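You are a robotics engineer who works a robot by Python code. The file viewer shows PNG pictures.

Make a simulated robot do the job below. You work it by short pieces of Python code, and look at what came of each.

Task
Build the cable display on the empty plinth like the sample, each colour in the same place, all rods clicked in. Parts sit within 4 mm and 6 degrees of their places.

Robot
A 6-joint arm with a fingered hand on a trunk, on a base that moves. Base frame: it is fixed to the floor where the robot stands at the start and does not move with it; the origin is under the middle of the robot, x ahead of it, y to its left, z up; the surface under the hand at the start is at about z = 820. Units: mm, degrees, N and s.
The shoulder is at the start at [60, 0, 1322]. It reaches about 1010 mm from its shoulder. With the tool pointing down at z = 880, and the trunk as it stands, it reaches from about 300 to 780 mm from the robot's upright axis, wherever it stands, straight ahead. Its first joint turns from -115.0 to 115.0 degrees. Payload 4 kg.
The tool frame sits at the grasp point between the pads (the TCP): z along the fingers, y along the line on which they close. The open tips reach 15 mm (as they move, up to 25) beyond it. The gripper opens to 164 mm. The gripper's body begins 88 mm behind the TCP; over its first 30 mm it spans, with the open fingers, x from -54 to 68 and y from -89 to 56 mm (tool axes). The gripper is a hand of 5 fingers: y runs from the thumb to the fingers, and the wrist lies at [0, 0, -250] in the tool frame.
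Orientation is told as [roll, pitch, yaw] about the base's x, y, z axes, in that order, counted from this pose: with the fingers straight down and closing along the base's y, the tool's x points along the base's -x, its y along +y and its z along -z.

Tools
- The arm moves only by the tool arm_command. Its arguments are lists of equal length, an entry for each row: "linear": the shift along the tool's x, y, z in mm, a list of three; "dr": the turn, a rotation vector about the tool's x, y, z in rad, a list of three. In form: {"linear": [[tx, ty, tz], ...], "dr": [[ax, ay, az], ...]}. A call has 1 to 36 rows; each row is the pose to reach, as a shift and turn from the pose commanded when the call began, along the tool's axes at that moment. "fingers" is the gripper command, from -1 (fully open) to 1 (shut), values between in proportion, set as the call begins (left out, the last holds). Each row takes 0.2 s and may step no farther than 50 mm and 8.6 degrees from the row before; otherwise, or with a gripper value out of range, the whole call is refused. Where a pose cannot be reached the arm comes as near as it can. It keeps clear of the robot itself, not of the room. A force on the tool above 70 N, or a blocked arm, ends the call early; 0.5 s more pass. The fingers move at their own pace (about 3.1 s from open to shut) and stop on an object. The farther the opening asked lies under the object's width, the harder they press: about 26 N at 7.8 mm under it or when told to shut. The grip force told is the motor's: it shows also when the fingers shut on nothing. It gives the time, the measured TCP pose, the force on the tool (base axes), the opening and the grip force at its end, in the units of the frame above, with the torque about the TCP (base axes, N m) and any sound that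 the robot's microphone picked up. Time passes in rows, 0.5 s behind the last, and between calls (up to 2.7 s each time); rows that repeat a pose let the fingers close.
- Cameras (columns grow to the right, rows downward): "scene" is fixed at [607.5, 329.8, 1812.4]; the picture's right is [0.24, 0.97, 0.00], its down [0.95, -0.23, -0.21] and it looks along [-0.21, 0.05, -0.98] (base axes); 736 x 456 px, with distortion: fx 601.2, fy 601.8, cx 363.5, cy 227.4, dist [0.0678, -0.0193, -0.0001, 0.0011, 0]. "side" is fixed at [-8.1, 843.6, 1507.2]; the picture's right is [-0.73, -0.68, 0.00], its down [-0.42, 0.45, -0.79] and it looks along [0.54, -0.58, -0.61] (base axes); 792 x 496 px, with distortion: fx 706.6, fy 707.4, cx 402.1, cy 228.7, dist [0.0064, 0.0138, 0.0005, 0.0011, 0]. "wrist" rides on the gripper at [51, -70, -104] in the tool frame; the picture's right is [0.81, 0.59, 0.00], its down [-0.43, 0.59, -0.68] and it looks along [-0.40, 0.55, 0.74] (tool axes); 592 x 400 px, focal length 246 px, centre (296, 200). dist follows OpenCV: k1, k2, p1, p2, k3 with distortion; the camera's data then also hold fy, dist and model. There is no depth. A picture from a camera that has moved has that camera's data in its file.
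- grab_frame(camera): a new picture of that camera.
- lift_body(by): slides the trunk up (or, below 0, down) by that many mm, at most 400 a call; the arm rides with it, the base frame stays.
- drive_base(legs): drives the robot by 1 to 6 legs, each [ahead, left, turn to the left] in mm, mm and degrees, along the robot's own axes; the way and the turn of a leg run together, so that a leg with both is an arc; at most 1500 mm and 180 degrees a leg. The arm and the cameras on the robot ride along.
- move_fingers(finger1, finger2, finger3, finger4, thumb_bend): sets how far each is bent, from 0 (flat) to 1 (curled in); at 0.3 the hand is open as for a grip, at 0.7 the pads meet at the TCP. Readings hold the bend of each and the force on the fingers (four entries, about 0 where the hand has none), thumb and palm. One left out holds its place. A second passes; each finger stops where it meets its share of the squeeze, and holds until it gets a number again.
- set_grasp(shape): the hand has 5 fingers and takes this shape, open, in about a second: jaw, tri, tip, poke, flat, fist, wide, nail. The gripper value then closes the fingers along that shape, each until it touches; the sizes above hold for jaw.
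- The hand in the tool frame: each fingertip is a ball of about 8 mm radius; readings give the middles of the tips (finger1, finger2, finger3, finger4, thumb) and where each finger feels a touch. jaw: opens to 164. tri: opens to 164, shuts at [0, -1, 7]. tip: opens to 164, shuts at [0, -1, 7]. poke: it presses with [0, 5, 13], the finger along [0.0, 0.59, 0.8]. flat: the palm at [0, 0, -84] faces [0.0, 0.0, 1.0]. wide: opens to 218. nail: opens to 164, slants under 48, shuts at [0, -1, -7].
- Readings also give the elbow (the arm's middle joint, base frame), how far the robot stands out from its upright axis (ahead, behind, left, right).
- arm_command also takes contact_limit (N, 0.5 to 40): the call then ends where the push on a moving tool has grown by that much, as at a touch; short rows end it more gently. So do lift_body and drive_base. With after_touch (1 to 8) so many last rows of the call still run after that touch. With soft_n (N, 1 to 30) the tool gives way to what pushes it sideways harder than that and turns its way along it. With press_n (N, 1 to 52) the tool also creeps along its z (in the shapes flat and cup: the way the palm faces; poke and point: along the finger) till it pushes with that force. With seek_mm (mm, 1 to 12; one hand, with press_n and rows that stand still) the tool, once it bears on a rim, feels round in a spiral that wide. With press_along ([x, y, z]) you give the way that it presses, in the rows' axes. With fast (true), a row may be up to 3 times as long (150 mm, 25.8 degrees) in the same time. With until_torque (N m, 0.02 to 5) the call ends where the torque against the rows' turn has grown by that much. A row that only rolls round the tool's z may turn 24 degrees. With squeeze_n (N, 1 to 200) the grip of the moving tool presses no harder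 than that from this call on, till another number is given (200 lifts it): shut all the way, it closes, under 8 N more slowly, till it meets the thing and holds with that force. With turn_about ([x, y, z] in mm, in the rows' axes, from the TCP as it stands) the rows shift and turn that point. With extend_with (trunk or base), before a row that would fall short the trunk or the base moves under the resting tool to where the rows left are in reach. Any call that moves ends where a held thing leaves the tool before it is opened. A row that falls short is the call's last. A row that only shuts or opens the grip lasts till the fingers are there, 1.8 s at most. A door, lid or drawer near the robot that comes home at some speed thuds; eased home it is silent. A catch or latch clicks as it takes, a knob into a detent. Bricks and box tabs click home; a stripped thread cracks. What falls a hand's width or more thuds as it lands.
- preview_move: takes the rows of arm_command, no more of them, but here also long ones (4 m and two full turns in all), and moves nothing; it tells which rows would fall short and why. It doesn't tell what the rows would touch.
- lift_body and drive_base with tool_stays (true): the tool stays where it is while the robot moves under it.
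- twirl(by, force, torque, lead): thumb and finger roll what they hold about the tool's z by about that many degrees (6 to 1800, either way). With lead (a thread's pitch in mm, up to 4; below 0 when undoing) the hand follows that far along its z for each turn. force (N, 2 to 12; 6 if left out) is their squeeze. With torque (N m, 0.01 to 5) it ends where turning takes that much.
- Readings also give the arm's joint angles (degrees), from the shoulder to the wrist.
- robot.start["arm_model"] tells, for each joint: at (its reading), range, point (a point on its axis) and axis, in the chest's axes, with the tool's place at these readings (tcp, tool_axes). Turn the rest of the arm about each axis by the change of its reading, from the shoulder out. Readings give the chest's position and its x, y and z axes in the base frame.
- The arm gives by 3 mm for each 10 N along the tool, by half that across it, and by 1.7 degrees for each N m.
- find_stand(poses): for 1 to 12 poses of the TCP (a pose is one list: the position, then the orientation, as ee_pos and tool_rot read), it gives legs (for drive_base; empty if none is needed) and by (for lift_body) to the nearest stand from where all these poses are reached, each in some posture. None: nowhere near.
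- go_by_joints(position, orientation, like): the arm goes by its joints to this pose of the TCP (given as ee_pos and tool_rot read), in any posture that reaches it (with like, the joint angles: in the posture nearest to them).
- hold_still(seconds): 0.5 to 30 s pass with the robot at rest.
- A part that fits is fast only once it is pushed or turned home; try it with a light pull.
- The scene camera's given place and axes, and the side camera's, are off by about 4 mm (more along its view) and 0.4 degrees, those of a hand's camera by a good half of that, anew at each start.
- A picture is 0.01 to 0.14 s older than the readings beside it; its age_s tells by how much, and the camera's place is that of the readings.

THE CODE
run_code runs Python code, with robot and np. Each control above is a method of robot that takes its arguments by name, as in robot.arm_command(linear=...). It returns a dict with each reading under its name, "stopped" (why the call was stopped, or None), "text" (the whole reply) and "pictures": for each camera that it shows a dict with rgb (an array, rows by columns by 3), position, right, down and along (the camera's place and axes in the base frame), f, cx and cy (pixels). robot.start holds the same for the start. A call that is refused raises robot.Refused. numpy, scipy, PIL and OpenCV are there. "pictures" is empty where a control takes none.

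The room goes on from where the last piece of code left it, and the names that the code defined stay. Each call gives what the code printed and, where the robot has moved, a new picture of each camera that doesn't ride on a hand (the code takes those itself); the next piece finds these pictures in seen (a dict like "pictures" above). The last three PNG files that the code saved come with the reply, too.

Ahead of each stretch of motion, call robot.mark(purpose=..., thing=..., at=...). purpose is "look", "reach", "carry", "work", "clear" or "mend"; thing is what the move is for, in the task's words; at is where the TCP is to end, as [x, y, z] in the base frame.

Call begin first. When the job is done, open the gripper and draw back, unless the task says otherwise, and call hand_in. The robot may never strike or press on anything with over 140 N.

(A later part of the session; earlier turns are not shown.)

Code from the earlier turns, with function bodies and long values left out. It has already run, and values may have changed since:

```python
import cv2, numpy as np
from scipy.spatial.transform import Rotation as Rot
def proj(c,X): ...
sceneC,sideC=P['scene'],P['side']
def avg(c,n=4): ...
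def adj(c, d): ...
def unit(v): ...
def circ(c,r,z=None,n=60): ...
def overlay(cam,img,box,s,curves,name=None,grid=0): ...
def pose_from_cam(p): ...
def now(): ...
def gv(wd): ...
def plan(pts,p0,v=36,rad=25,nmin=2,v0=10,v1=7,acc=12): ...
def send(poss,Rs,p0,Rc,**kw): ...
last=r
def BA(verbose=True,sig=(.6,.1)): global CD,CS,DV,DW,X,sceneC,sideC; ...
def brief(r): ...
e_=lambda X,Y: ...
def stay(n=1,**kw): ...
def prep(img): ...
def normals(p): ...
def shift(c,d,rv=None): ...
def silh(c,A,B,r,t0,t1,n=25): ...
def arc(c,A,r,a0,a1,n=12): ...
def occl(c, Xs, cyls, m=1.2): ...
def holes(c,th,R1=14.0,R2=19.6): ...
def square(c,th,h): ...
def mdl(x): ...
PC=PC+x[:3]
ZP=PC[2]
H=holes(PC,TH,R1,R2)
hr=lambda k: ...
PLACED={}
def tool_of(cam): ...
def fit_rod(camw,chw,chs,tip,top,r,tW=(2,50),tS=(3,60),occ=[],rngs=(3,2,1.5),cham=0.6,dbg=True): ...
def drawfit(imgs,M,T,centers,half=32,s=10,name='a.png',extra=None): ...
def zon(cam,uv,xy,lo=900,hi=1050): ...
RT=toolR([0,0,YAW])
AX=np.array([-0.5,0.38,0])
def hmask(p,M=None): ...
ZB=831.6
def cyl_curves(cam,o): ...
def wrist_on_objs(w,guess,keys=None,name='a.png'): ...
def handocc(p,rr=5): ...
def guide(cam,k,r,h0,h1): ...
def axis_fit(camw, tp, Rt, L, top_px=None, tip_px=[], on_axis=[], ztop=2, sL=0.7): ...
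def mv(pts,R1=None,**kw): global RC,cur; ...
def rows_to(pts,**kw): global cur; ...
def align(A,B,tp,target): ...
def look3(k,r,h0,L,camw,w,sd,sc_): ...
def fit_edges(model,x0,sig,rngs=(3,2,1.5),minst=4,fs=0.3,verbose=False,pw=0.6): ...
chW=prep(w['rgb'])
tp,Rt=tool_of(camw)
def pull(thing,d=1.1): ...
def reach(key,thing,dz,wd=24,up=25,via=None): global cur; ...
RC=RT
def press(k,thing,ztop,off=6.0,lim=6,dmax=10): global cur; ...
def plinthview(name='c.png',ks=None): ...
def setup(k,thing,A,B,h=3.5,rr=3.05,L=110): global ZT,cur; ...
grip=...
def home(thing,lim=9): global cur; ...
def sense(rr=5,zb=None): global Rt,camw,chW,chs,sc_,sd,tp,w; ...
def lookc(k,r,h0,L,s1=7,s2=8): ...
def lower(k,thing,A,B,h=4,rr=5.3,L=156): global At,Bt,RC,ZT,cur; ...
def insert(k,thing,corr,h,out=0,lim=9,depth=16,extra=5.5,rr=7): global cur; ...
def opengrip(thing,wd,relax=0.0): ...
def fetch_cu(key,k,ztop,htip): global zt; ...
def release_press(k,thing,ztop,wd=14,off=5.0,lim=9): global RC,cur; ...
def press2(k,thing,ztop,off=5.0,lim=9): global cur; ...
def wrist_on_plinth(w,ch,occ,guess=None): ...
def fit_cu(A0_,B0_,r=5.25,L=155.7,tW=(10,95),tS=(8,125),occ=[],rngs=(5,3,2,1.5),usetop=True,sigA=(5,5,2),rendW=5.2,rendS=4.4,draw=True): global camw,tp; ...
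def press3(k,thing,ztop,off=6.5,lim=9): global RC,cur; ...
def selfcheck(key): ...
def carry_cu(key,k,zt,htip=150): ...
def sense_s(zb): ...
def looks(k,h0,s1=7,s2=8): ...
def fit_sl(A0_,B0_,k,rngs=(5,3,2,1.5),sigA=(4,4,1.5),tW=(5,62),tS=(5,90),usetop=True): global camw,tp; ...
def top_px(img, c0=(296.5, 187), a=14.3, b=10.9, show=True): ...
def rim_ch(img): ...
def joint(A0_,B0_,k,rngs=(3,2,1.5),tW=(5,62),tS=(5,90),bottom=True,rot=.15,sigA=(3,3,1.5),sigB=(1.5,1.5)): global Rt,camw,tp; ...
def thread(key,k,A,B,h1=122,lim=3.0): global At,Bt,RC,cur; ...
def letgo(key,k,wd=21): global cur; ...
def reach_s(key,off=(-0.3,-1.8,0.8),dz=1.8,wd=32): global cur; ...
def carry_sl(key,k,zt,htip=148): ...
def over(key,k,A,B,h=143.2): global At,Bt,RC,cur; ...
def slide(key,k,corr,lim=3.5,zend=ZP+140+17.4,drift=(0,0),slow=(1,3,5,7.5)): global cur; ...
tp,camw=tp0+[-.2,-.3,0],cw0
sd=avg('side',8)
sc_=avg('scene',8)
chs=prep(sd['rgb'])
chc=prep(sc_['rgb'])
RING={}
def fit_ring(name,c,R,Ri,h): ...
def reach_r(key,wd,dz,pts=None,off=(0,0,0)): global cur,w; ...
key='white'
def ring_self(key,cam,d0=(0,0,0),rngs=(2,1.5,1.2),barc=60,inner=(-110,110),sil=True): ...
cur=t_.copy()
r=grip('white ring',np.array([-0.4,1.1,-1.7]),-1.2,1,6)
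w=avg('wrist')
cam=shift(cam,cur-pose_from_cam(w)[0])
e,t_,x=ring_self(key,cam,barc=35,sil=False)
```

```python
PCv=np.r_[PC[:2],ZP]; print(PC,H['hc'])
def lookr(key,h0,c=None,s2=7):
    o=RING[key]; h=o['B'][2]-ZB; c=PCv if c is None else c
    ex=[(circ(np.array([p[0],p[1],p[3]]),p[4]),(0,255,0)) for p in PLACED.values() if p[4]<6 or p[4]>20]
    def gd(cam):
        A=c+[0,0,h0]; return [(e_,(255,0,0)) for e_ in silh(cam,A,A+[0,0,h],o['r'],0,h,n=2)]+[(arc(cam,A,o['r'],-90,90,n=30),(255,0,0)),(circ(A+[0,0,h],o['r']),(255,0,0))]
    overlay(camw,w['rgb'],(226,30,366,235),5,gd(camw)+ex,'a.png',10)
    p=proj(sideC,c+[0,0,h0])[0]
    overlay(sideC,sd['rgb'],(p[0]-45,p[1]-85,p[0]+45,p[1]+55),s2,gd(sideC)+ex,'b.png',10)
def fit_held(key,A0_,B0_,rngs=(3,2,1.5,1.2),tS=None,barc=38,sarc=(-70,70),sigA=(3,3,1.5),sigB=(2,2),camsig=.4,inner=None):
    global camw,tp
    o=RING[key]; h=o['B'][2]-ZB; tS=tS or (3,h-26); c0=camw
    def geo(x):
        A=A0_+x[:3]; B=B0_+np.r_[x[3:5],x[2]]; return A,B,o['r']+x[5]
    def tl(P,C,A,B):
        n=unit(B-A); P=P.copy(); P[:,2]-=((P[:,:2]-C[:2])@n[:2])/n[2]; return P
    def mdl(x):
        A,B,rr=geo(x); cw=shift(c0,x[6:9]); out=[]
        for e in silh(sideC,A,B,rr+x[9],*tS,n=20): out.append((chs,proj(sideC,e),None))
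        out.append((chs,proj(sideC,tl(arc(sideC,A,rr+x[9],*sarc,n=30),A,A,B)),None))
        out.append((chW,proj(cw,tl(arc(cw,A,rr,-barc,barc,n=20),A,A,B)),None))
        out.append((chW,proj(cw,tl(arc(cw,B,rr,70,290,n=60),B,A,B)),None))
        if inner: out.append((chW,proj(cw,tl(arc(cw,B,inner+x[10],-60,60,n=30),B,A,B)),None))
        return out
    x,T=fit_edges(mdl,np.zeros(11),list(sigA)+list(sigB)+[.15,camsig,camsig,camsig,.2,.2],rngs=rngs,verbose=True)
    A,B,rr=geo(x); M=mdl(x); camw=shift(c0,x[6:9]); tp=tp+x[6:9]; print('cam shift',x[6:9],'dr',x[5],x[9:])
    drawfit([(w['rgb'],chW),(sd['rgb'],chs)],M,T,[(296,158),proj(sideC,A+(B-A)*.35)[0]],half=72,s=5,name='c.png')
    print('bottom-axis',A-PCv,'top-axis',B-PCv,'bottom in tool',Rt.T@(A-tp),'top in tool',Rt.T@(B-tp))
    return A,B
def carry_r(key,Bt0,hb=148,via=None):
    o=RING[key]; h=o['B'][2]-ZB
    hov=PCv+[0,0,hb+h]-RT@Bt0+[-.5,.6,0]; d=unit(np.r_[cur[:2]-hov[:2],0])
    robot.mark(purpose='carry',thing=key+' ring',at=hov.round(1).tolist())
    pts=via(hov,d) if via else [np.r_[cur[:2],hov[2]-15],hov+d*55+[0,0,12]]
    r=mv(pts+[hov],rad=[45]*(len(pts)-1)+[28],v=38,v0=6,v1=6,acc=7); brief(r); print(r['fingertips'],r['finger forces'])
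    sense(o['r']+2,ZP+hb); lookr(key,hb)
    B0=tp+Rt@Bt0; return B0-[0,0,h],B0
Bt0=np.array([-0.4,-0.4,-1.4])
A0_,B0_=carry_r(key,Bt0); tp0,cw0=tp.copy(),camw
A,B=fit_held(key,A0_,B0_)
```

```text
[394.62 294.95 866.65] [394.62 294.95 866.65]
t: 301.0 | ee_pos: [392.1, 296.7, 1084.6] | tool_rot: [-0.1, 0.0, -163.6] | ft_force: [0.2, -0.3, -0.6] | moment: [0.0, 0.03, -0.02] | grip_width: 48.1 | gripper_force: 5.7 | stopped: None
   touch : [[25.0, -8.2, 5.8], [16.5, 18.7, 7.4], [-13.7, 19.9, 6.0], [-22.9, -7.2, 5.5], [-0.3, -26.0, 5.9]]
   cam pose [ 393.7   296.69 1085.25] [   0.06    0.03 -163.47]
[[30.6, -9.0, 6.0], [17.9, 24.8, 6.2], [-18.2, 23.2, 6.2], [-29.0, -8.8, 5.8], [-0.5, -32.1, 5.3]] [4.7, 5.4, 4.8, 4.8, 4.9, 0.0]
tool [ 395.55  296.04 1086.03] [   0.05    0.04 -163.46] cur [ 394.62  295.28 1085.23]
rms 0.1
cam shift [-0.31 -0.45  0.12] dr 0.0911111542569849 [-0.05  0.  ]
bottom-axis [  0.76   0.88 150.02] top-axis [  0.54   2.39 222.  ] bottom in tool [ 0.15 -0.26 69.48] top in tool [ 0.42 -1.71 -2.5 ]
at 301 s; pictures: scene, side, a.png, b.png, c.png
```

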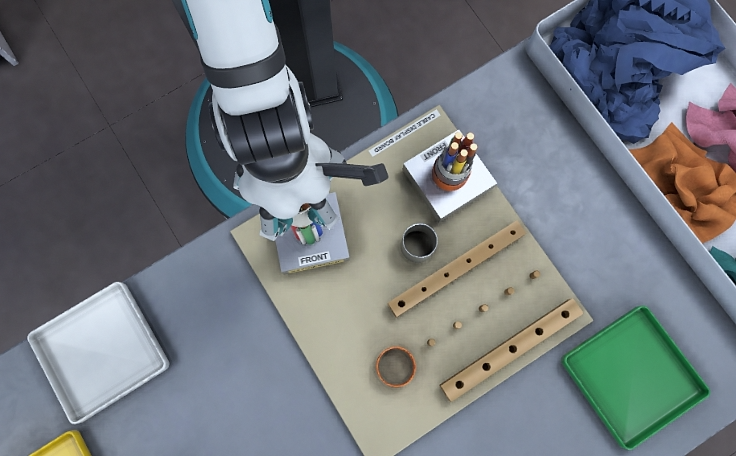

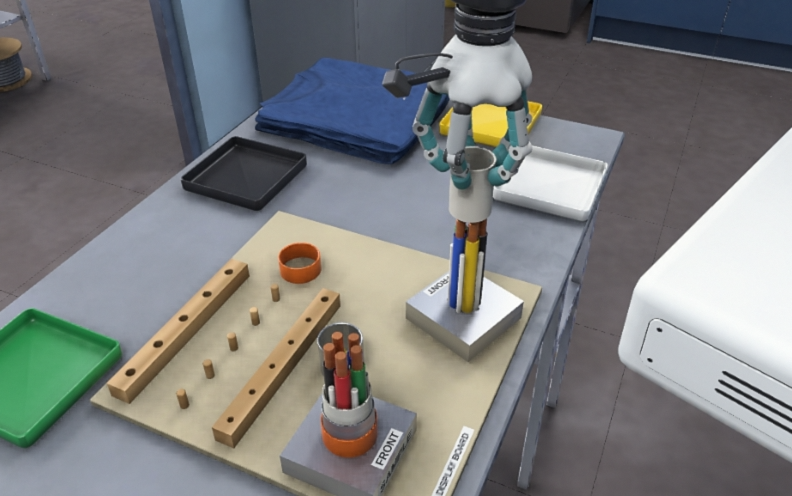

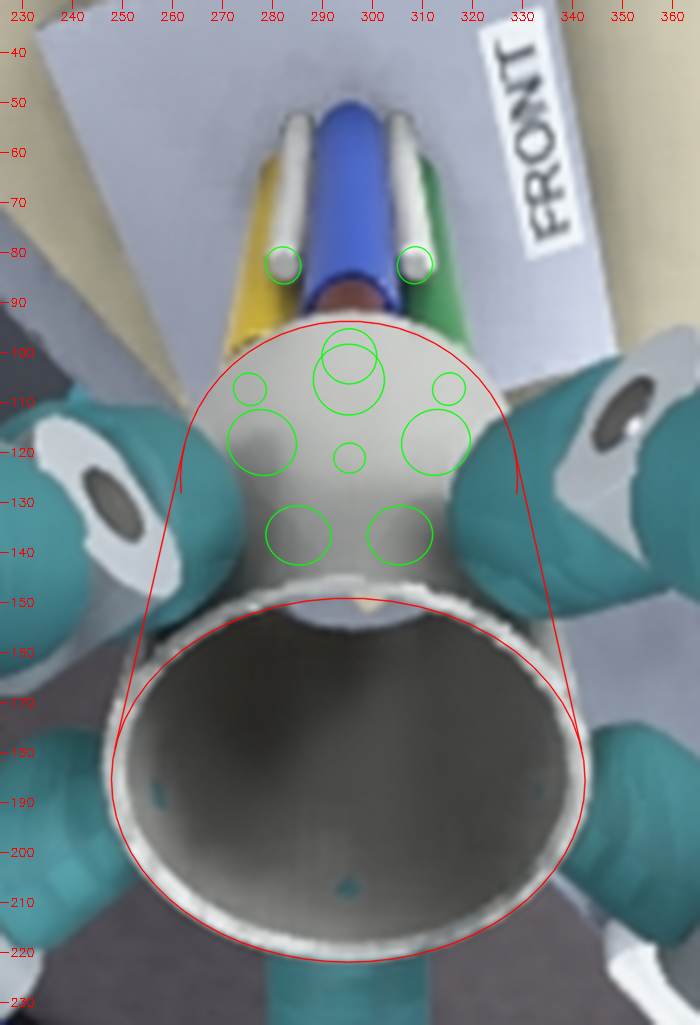

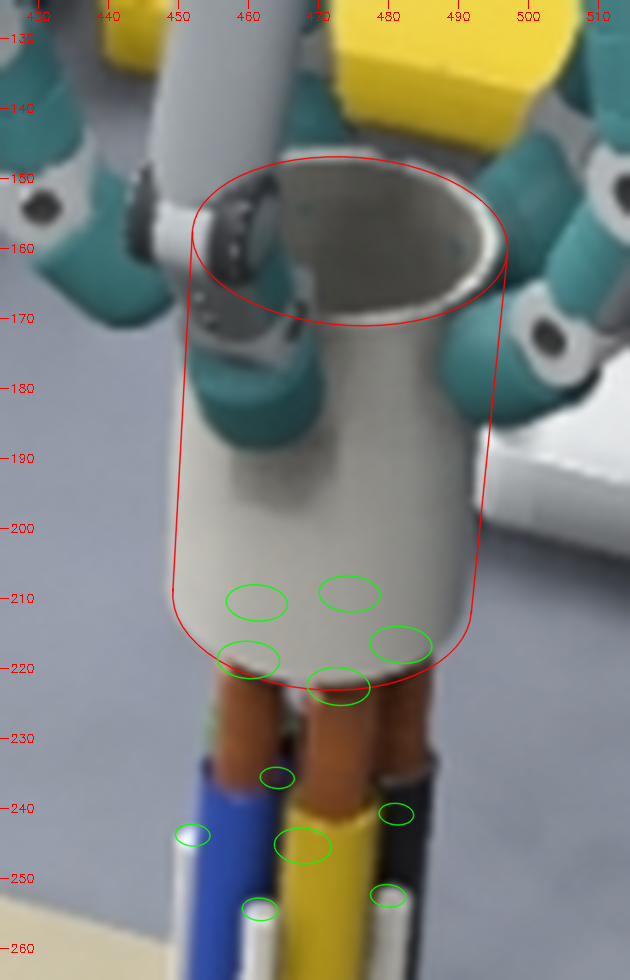

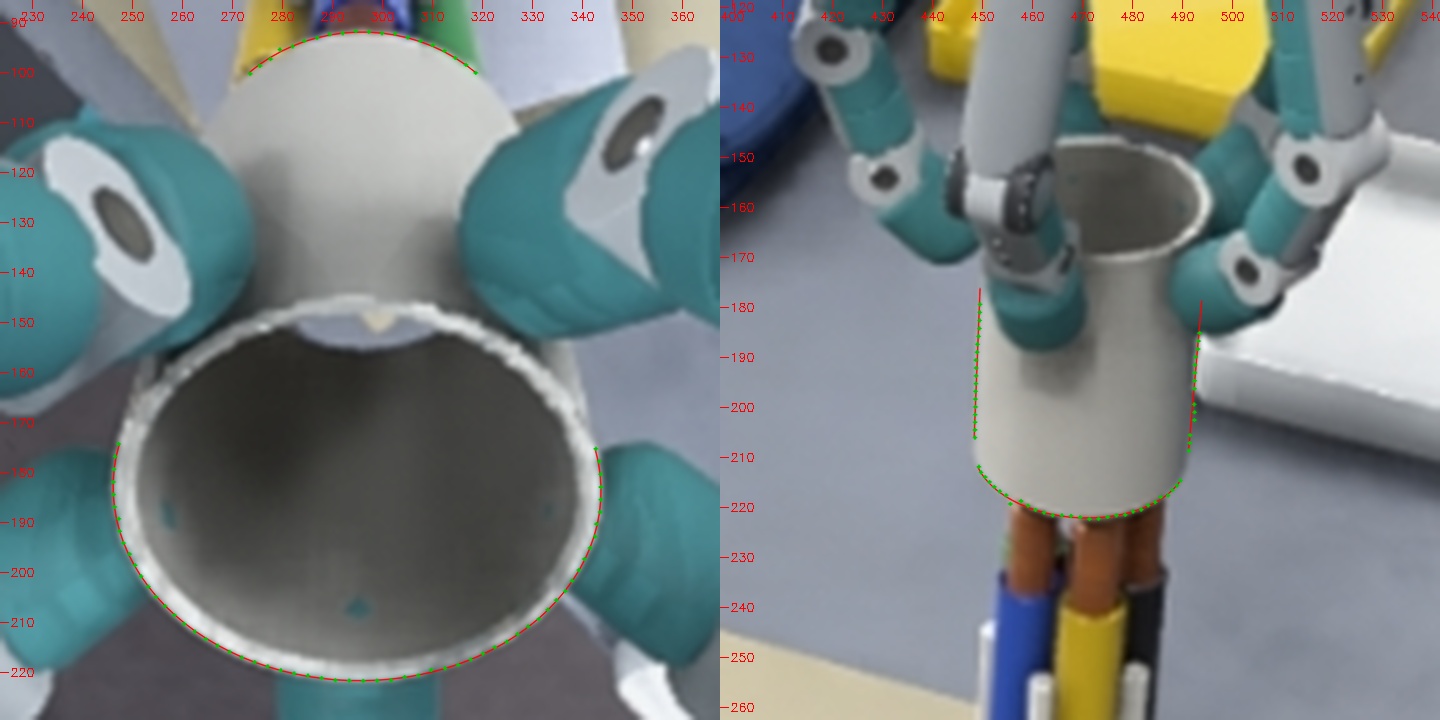

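```python
def lower_r(key,A,B,h,c=None,fit=True,**kw):
    global cur,At,Bt,RC,tp0,cw0
    c=PCv if c is None else c
    cur=tp.copy(); At=Rt.T@(A-tp); Bt=Rt.T@(B-tp)
    p1,Rf=align(A,B,tp,c+[0,0,h]); R1=Rf@RC; print('move',p1-cur,'turn',np.degrees(Rot.from_matrix(Rf).magnitude()))
    robot.mark(purpose='carry',thing=key+' ring',at=p1.round(1).tolist())
    first=np.r_[p1[:2],cur[2]-3]
    poss=[first]+list(plan([p1],first,v=16,v0=7,v1=3,acc=4))
    r=send(poss,[R1]*len(poss),cur,RC); RC=R1; cur=p1.copy(); brief(r); print(r['finger forces'])
    sense(RING[key]['r']+2,ZP+h); An=tp+Rt@At; Bn=tp+Rt@Bt; print('predicted bottom-axis',An-c,'top-axis',Bn-c); lookr(key,An[2]-ZP,c)
    tp0,cw0=tp.copy(),camw
    if fit: return (An,Bn)+fit_held(key,An,Bn,rngs=(2,1.5,1.2),**kw)
    return An,Bn
An,Bn,A,B=lower_r(key,A,B,119.5)
```

```text
move [ -0.55  -2.34 -30.55] turn 1.2187763739913575
t: 302.5 | ee_pos: [391.1, 293.7, 1053.1] | tool_rot: [-1.6, 0.0, -163.7] | ft_force: [1.0, 0.4, 0.4] | moment: [0.0, -0.01, 0.02] | grip_width: 48.4 | gripper_force: 6.3 | stopped: None
   touch : [[25.1, -7.7, 6.1], [16.4, 19.1, 6.2], [-13.7, 20.0, 5.8], [-22.4, -7.3, 6.0], [-0.6, -26.5, 6.1]]
   cam pose [ 393.21  292.74 1056.64] [  -1.53    0.15 -163.45]
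[4.7, 5.6, 4.5, 4.9, 5.2, 0.0]
tool [ 394.36  292.48 1056.2 ] [  -1.53    0.15 -163.44] cur [ 394.7   293.25 1055.61]
predicted bottom-axis [ -0.55  -0.35 120.11] top-axis [ -0.33  -0.78 192.1 ]
rms 0.116
cam shift [-0.35 -0.36  0.09] dr 0.08398847448088763 [-0.04  0.  ]
bottom-axis [ -1.02  -0.62 120.26] top-axis [ -0.68  -0.96 192.26] bottom in tool [ 0.05 -0.38 69.41] top in tool [ 0.47 -1.88 -2.57]
at 302 s; pictures: scene, side, a.png, b.png, c.png
```

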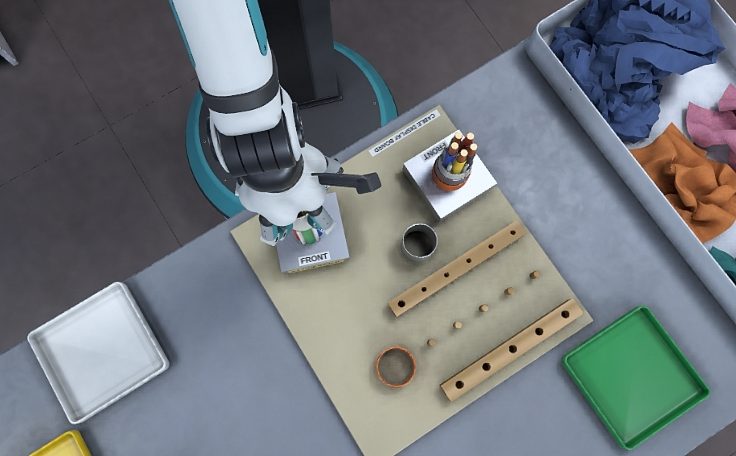

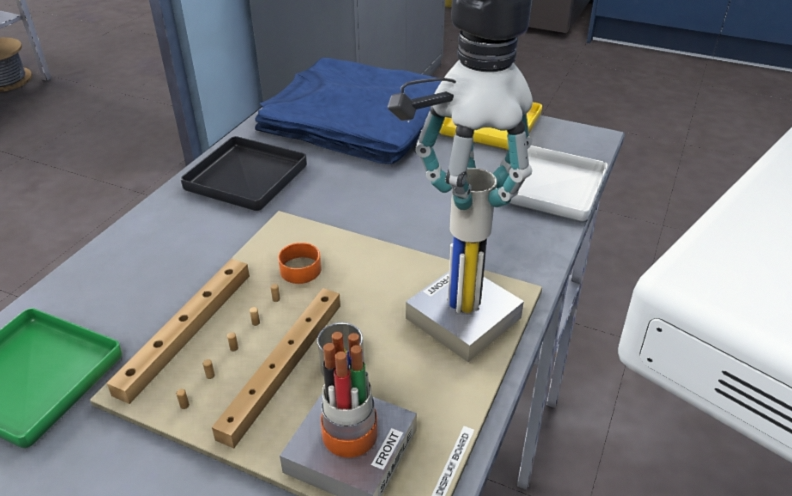

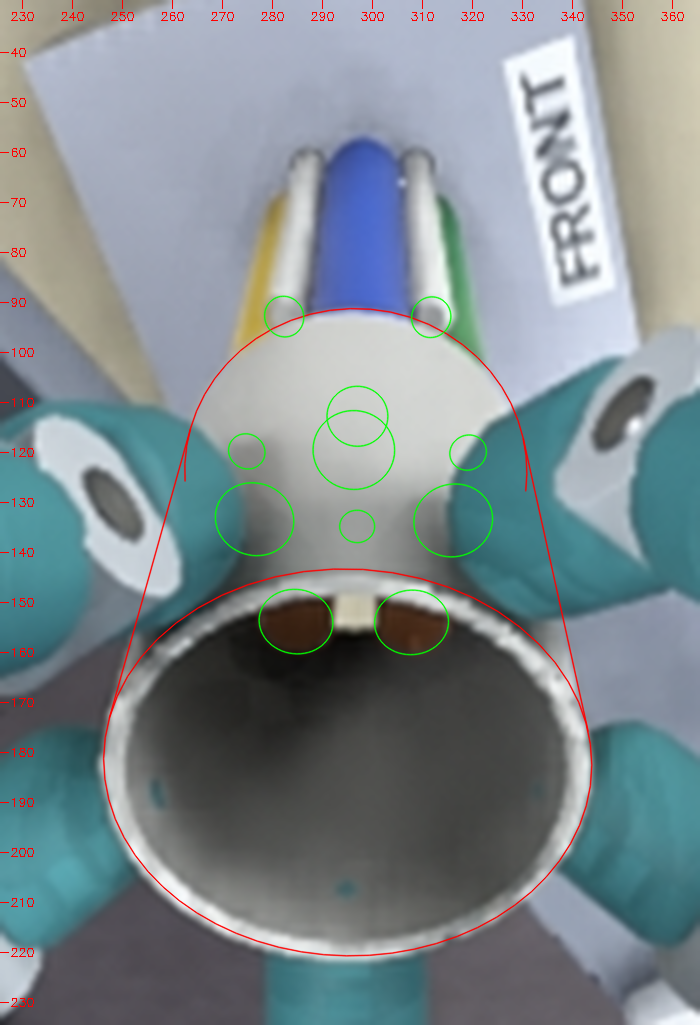

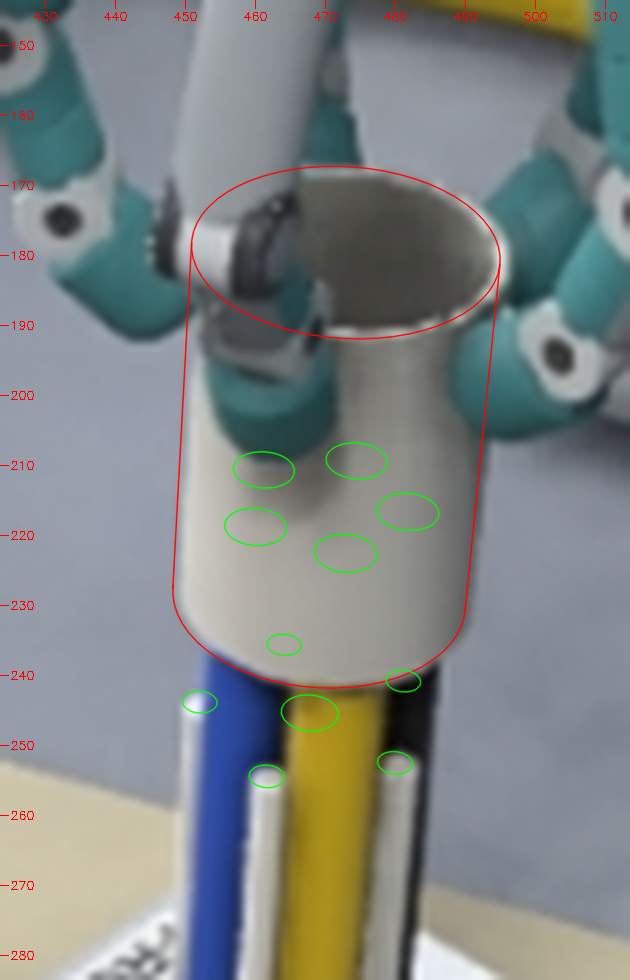

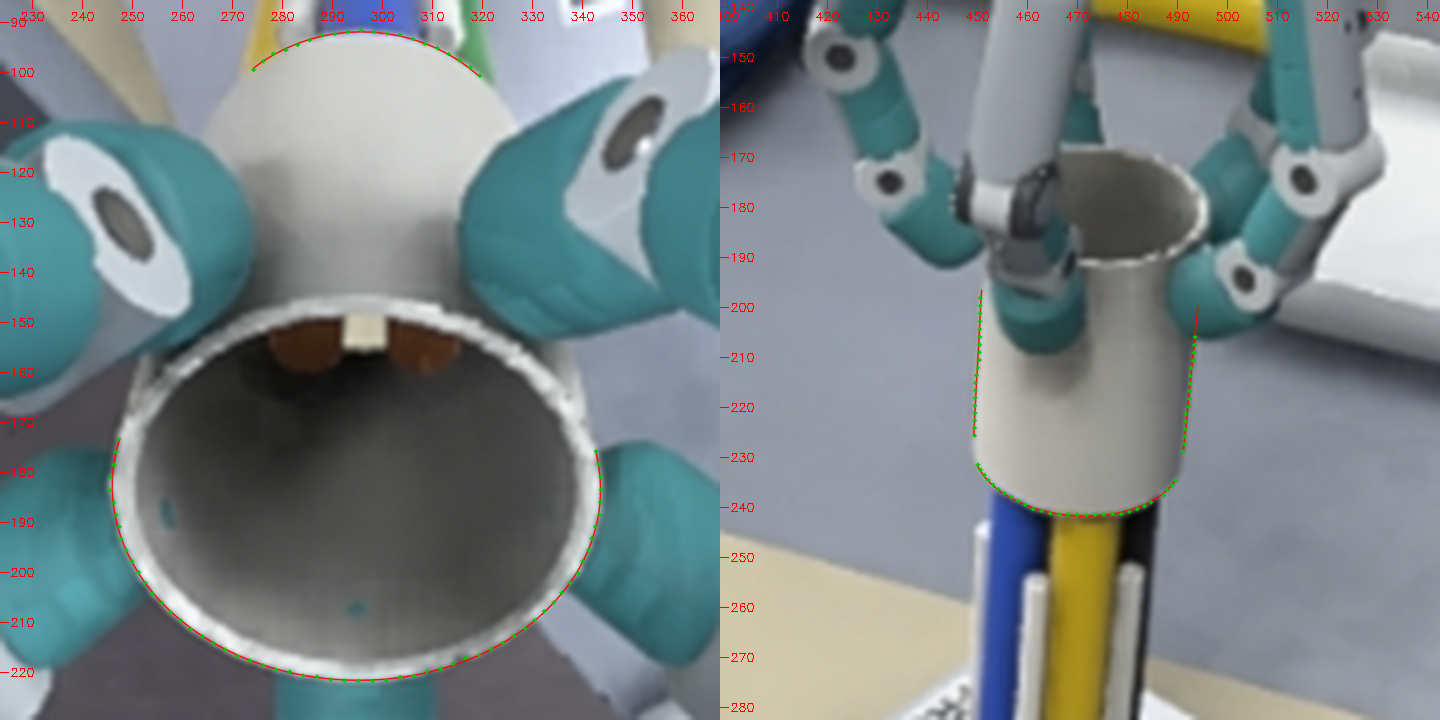

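```python
def slide_r(key,corr,h0,hend,slow=(1,3,5,7.5,10),lim=3.5,tail=(4,2,0),c=None):
    global cur
    c=PCv if c is None else c
    cur=tp0.copy(); t=cur+np.r_[corr,0]; D=h0-hend; s0=slow[-1]; s1=D-tail[0]
    n=max(int(np.ceil((s1-s0)/5)),1); ds=np.r_[slow,np.linspace(s0,s1,n+1)[1:],[D-a for a in tail[1:]]]
    pts=[t+[0,0,-d] for d in ds]
    robot.mark(purpose='work',thing=key+' ring',at=pts[-1].round(1).tolist())
    r=rows_to(pts,contact_limit=lim); brief(r); print(r['finger forces'])
    sense(RING[key]['r']+2,ZP); An=tp+Rt@At; Bn=tp+Rt@Bt; print('predicted bottom-axis',An-c,'top-axis',Bn-c); lookr(key,An[2]-ZP,c); cur=tp.copy()
    return r,An,Bn
r,An,Bn=slide_r(key,np.array([0.7,0.55]),120.15,-1.5,tail=(7,4.5,2.8,1.4,0))
```

```text
t: 308.8 | ee_pos: [392.5, 294.4, 934.3] | tool_rot: [-1.6, 0.0, -163.7] | ft_force: [0.2, 0.8, 2.0] | moment: [0.01, 0.02, -0.02] | grip_width: 47.7 | gripper_force: 6.2 | stopped: None
   touch : [[25.1, -7.4, 6.1], [15.7, 19.3, 5.8], [-14.4, 20.4, 7.3], [-22.5, -7.6, 5.8], [1.0, -26.5, 5.6]]
   cam pose [394.29 294.   935.69] [  -1.39    0.16 -163.46]
[4.6, 7.2, 4.8, 4.7, 6.4, 0.0]
tool [394.99 293.72 935.95] [  -1.39    0.16 -163.45] cur [395.06 293.03 934.55]
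predicted bottom-axis [ 0.14  0.73 -0.15] top-axis [ 0.29  0.47 71.84]
at 309 s; pictures: scene, side, a.png, b.png
```

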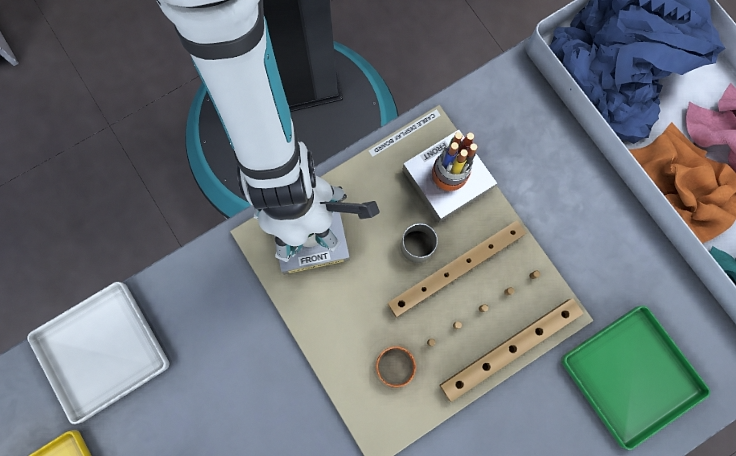

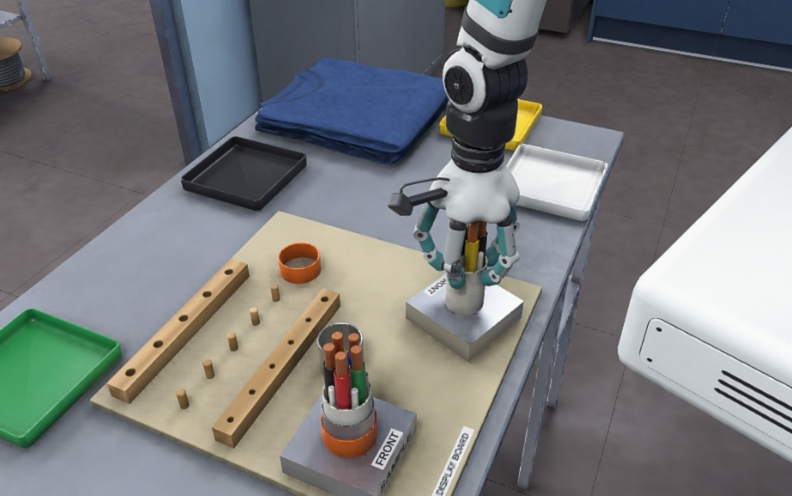

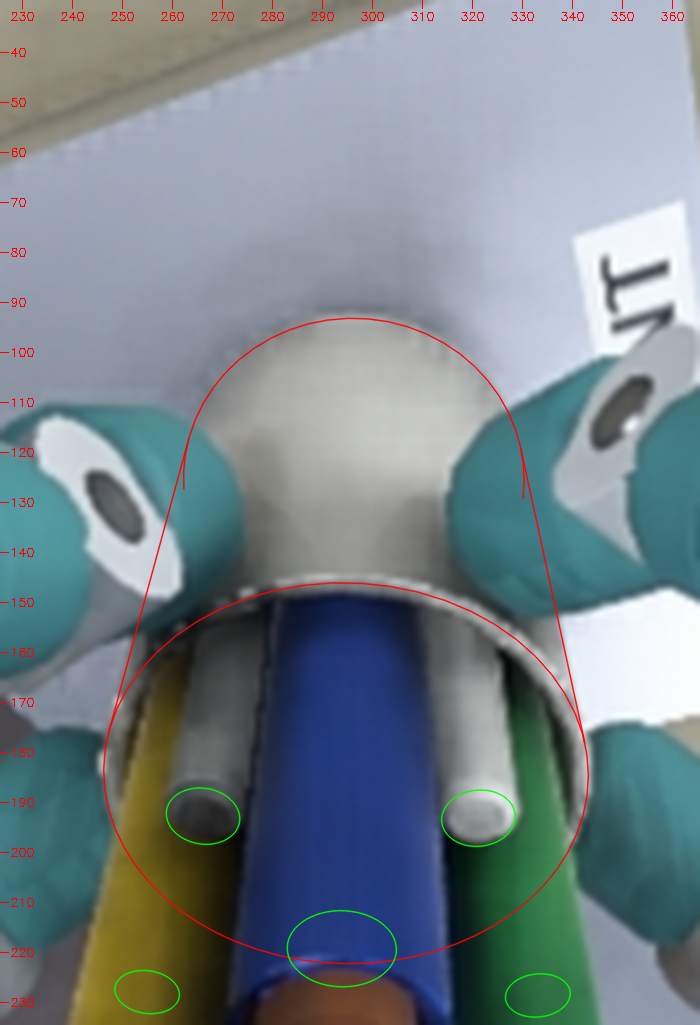

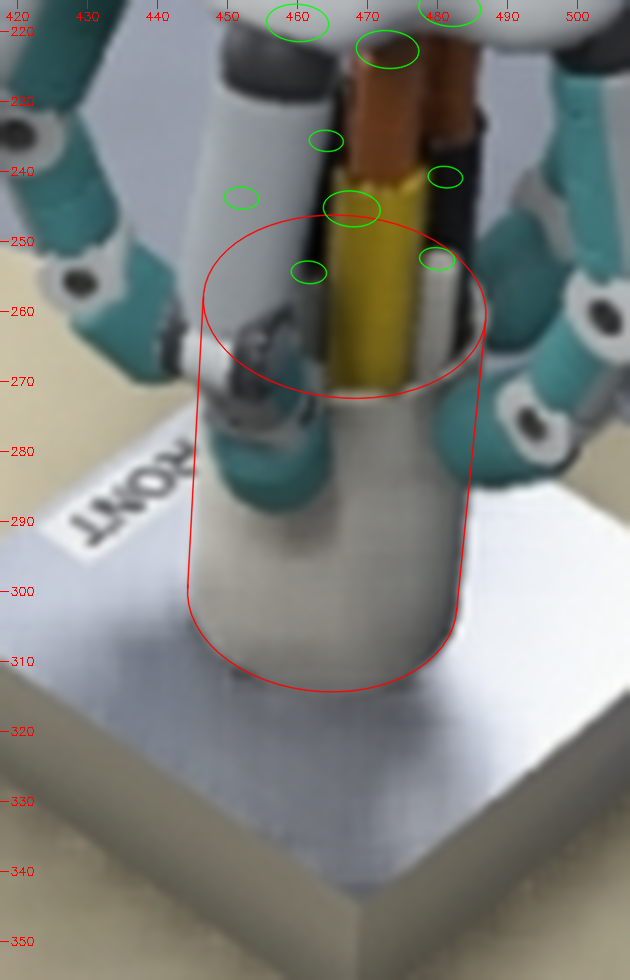

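```python
robot.mark(purpose='clear',thing='white ring',at=cur.round(1).tolist())
r=stay(2,fingers=gv(69),squeeze_n=6); print('OPEN',r['grip_width'],r['ft_force'],r.get('heard'),r.get('touch'))
PLACED['Rwhite']=(PC[0],PC[1],ZP,ZP+72,25.27)
if r['grip_width']>62 and r.get('touch') is None:
    key='grey'
    cam=reach_r(key,69,1.8,lambda g,d:[np.r_[cur[:2],1058],np.r_[(g+d*10)[:2],1045],g+[0,0,60]],off=(0.0,-0.8,0.5))
    plinthview('c.png')
```

```text
OPEN 68.7 [-0.6, 0.4, 0.6] None None
t: 314.0 | ee_pos: [449.3, 462.1, 880.6] | tool_rot: [-0.5, -0.1, -163.7] | ft_force: [0.7, 0.0, 0.3] | moment: [0.0, 0.05, 0.03] | grip_width: 68.7 | gripper_force: 0.1 | stopped: None
   cam pose [452.11 460.45 881.67] [  -0.19   -0.01 -163.54]
[[40.2, -13.0, 5.6], [24.2, 34.0, 6.6], [-24.9, 33.7, 6.7], [-39.6, -12.7, 7.6], [-0.2, -42.4, 5.6]] [0.1, 0.1, 0.1, 0.1, 0.0, 0.0]
at 314 s; pictures: scene, side, a.png, c.png
```

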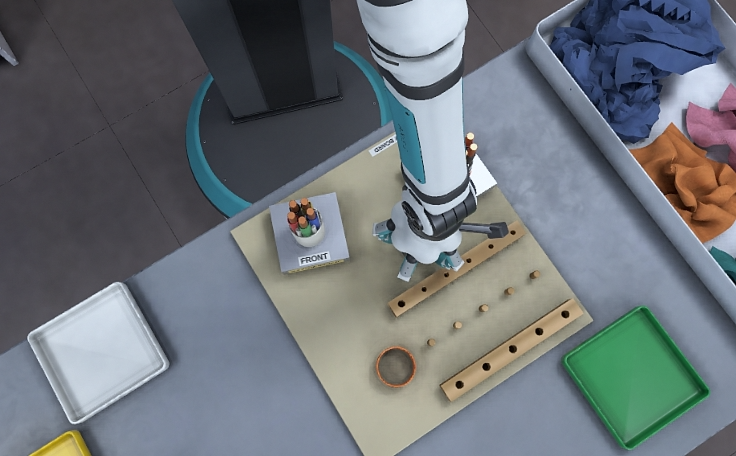

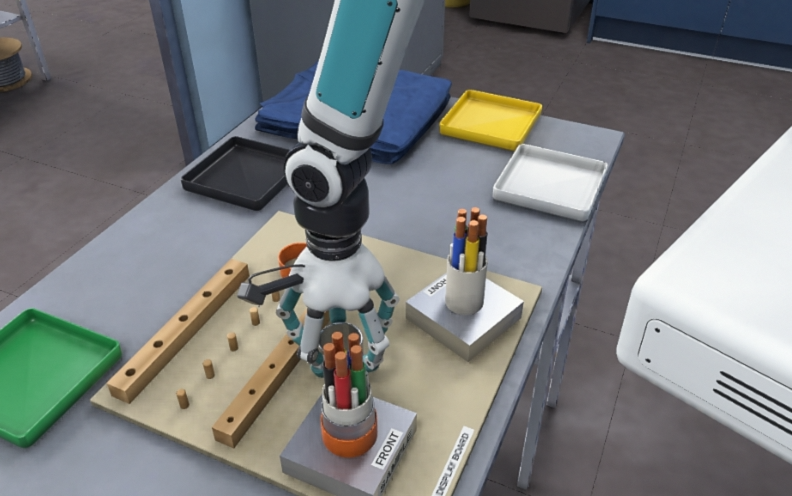

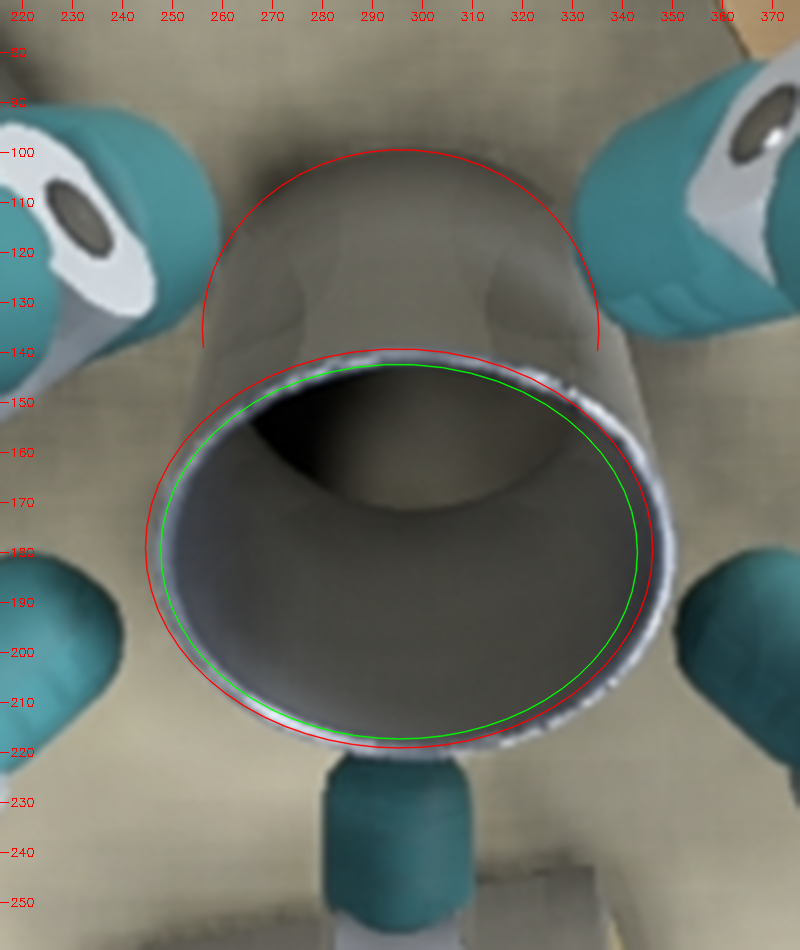

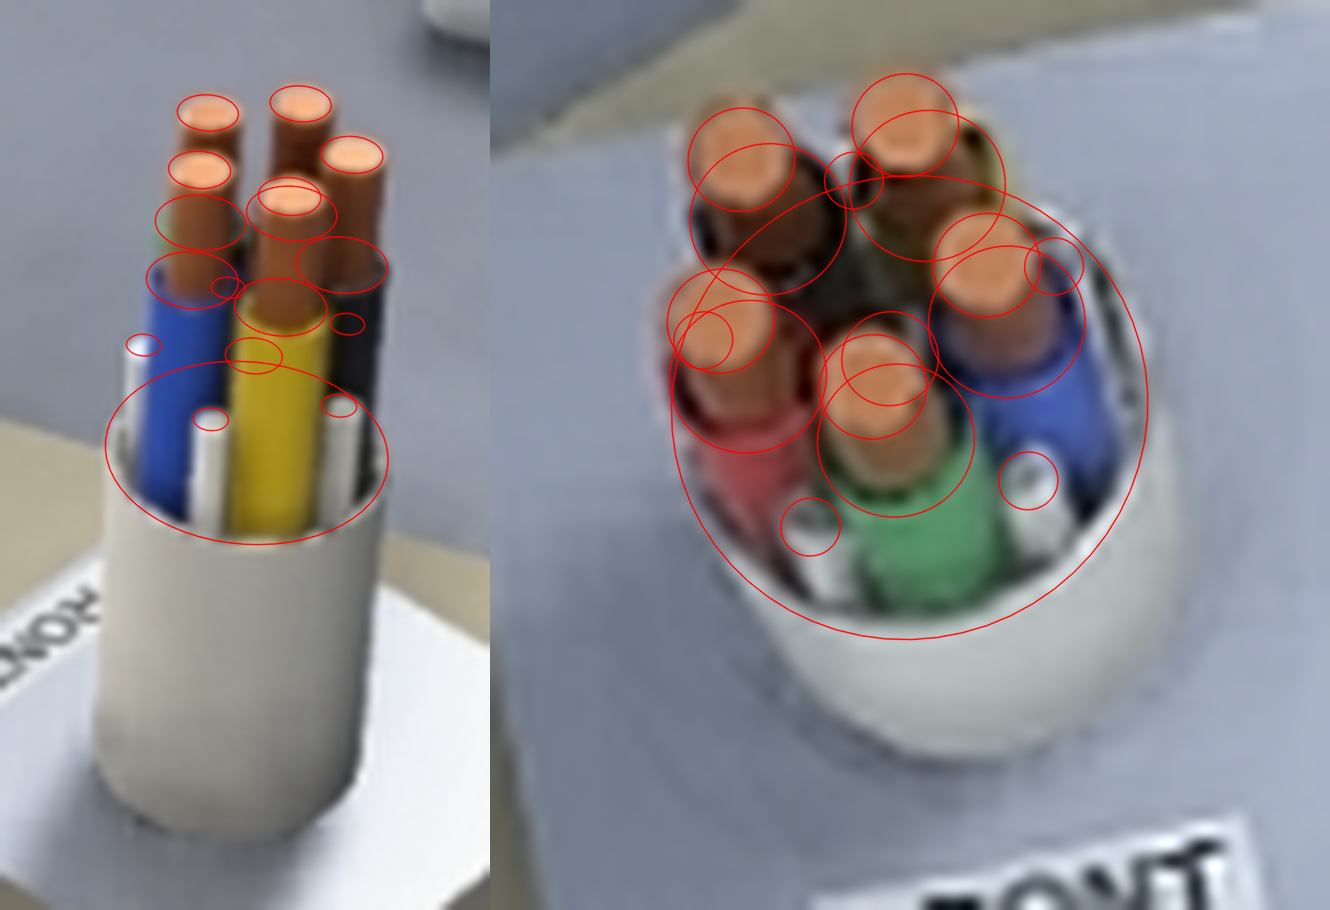

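```python
def placed_ring(key,zlo=3,name='b.png'):
    global sd,sc_,chs,chc
    sd=avg('side',8); sc_=avg('scene',8); chs=prep(sd['rgb']); chc=prep(sc_['rgb']); o=RING[key]; h=o['B'][2]-ZB
    def mdl(x):
        A=PCv+np.r_[x[:2],x[3]]; B=A+[0,0,h]; r=o['r']+x[2]; out=[]
        for e in silh(sideC,A,B,r,zlo,h-4,n=20)+[arc(sideC,A,r,-70,70,n=24)]: out.append((chs,proj(sideC,e),None))
        for e in silh(sceneC,A,B,r,zlo,h-4,n=10)+[arc(sceneC,A,r,-80,80,n=30)]: out.append((chc,proj(sceneC,e),None))
        return out
    x,T=fit_edges(mdl,np.zeros(4),[1,1,.4,.3],rngs=(1.5,1.2,1.0),verbose=True); print(key,'offset',x)
    drawfit([(sd['rgb'],chs),(sc_['rgb'],chc)],mdl(x),T,[proj(sideC,PCv+[0,0,h/2])[0],proj(sceneC,PCv+[0,0,h/2])[0]],half=42,s=8,name=name)
    return x
xw=placed_ring('white')
e,t_,x=ring_self(key,cam,(-1.7,0.2,-1.5),barc=50,inner=(-100,100))
```

```text
rms 0.153
white offset [-0.76  0.17 -0.25  0.02]
rms 0.17
tool [451.07 461.58 881.59] top in tool [ 2.45 -0.43  0.23] r 27.254432446024317 ri 26.00218286933603 readings z 0.7325553943718432 0.9033698946467439
at 314 s; pictures: b.png, a.png
```

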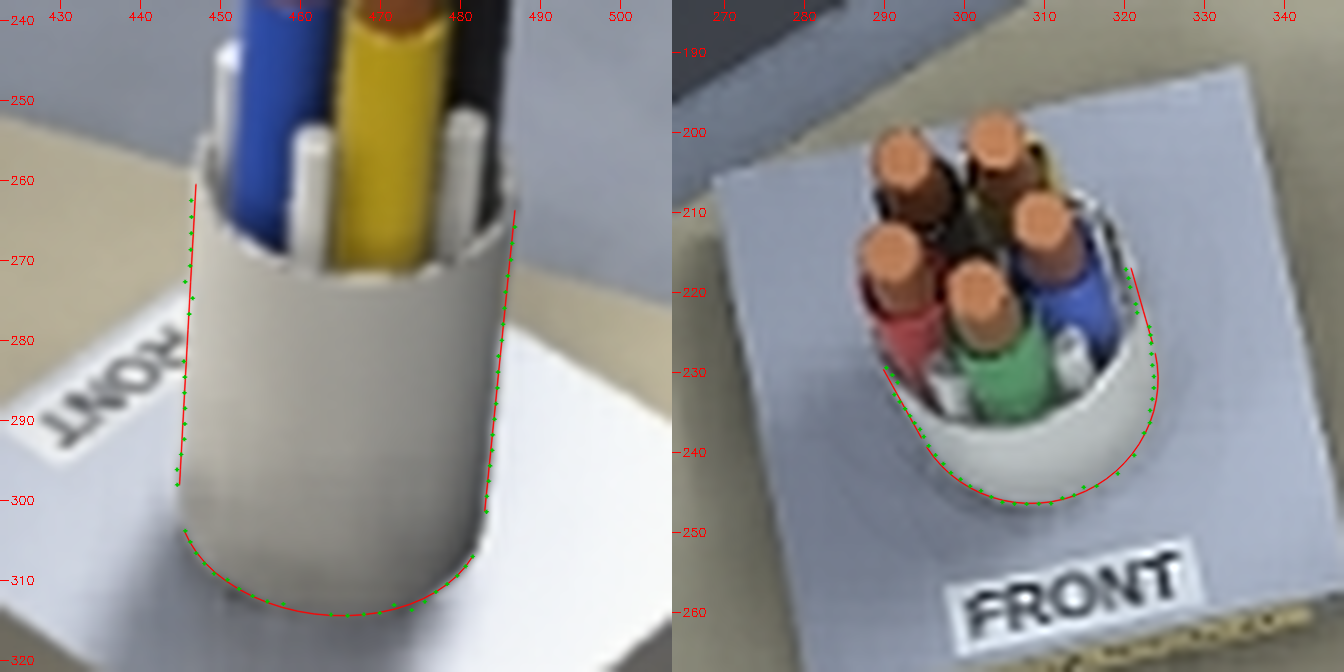

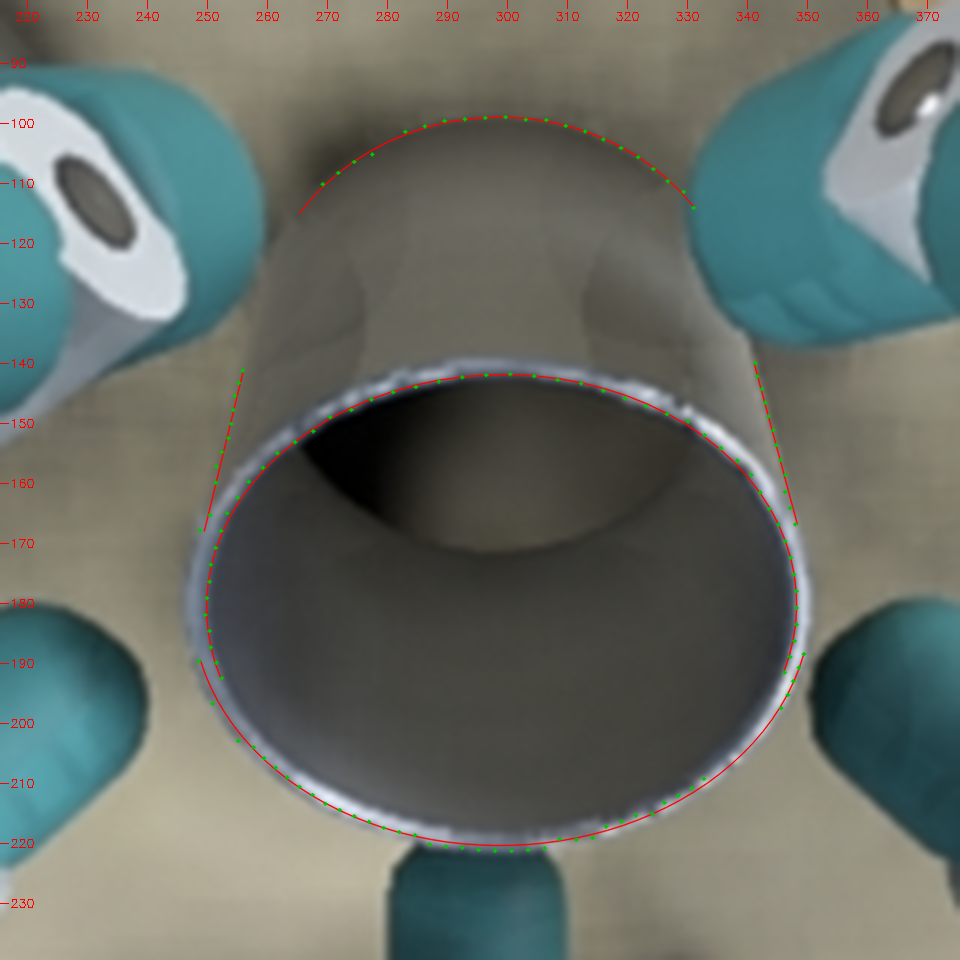

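```python
RING[key]['r']=27.3; RING[key]['ri']=26.0
cur=t_.copy()
r=grip('grey ring',np.array([1.6,0.5,0.23]),1.4,1,4.5)
if min(r['finger forces'][:5])<2: r=stay(2); print(r['finger forces'],r['grip_width'])
w=avg('wrist'); cam=adj(w,DW); cam=shift(cam,cur-pose_from_cam(w)[0]); e,t_,x=ring_self(key,cam,barc=30,sil=False); print(r['t'])
```

```text
GRIP 50.0 4.3 [3.3, 3.9, 5.2, 3.9, 3.8, 0.0] [[31.4, -10.2, 6.3], [19.1, 26.2, 7.3], [-18.7, 27.1, 6.7], [-31.7, -11.4, 6.7], [-0.5, -33.1, 7.2]] [-1.3, 0.4, 0.2] [[25.0, -9.0, 5.8], [16.5, 21.8, 6.8], [-16.8, 22.1, 6.5], [-26.7, -7.8, 6.8], [-1.2, -26.9, 6.8]]
rms 0.164
tool [453.35 461.99 883.72] top in tool [ 0.15 -0.68  2.35] r 27.308883685393695 ri 26.07278398805781 readings z 2.0325553943717978 3.9813115329592392
315.8
at 316 s; pictures: scene, side, a.png
```

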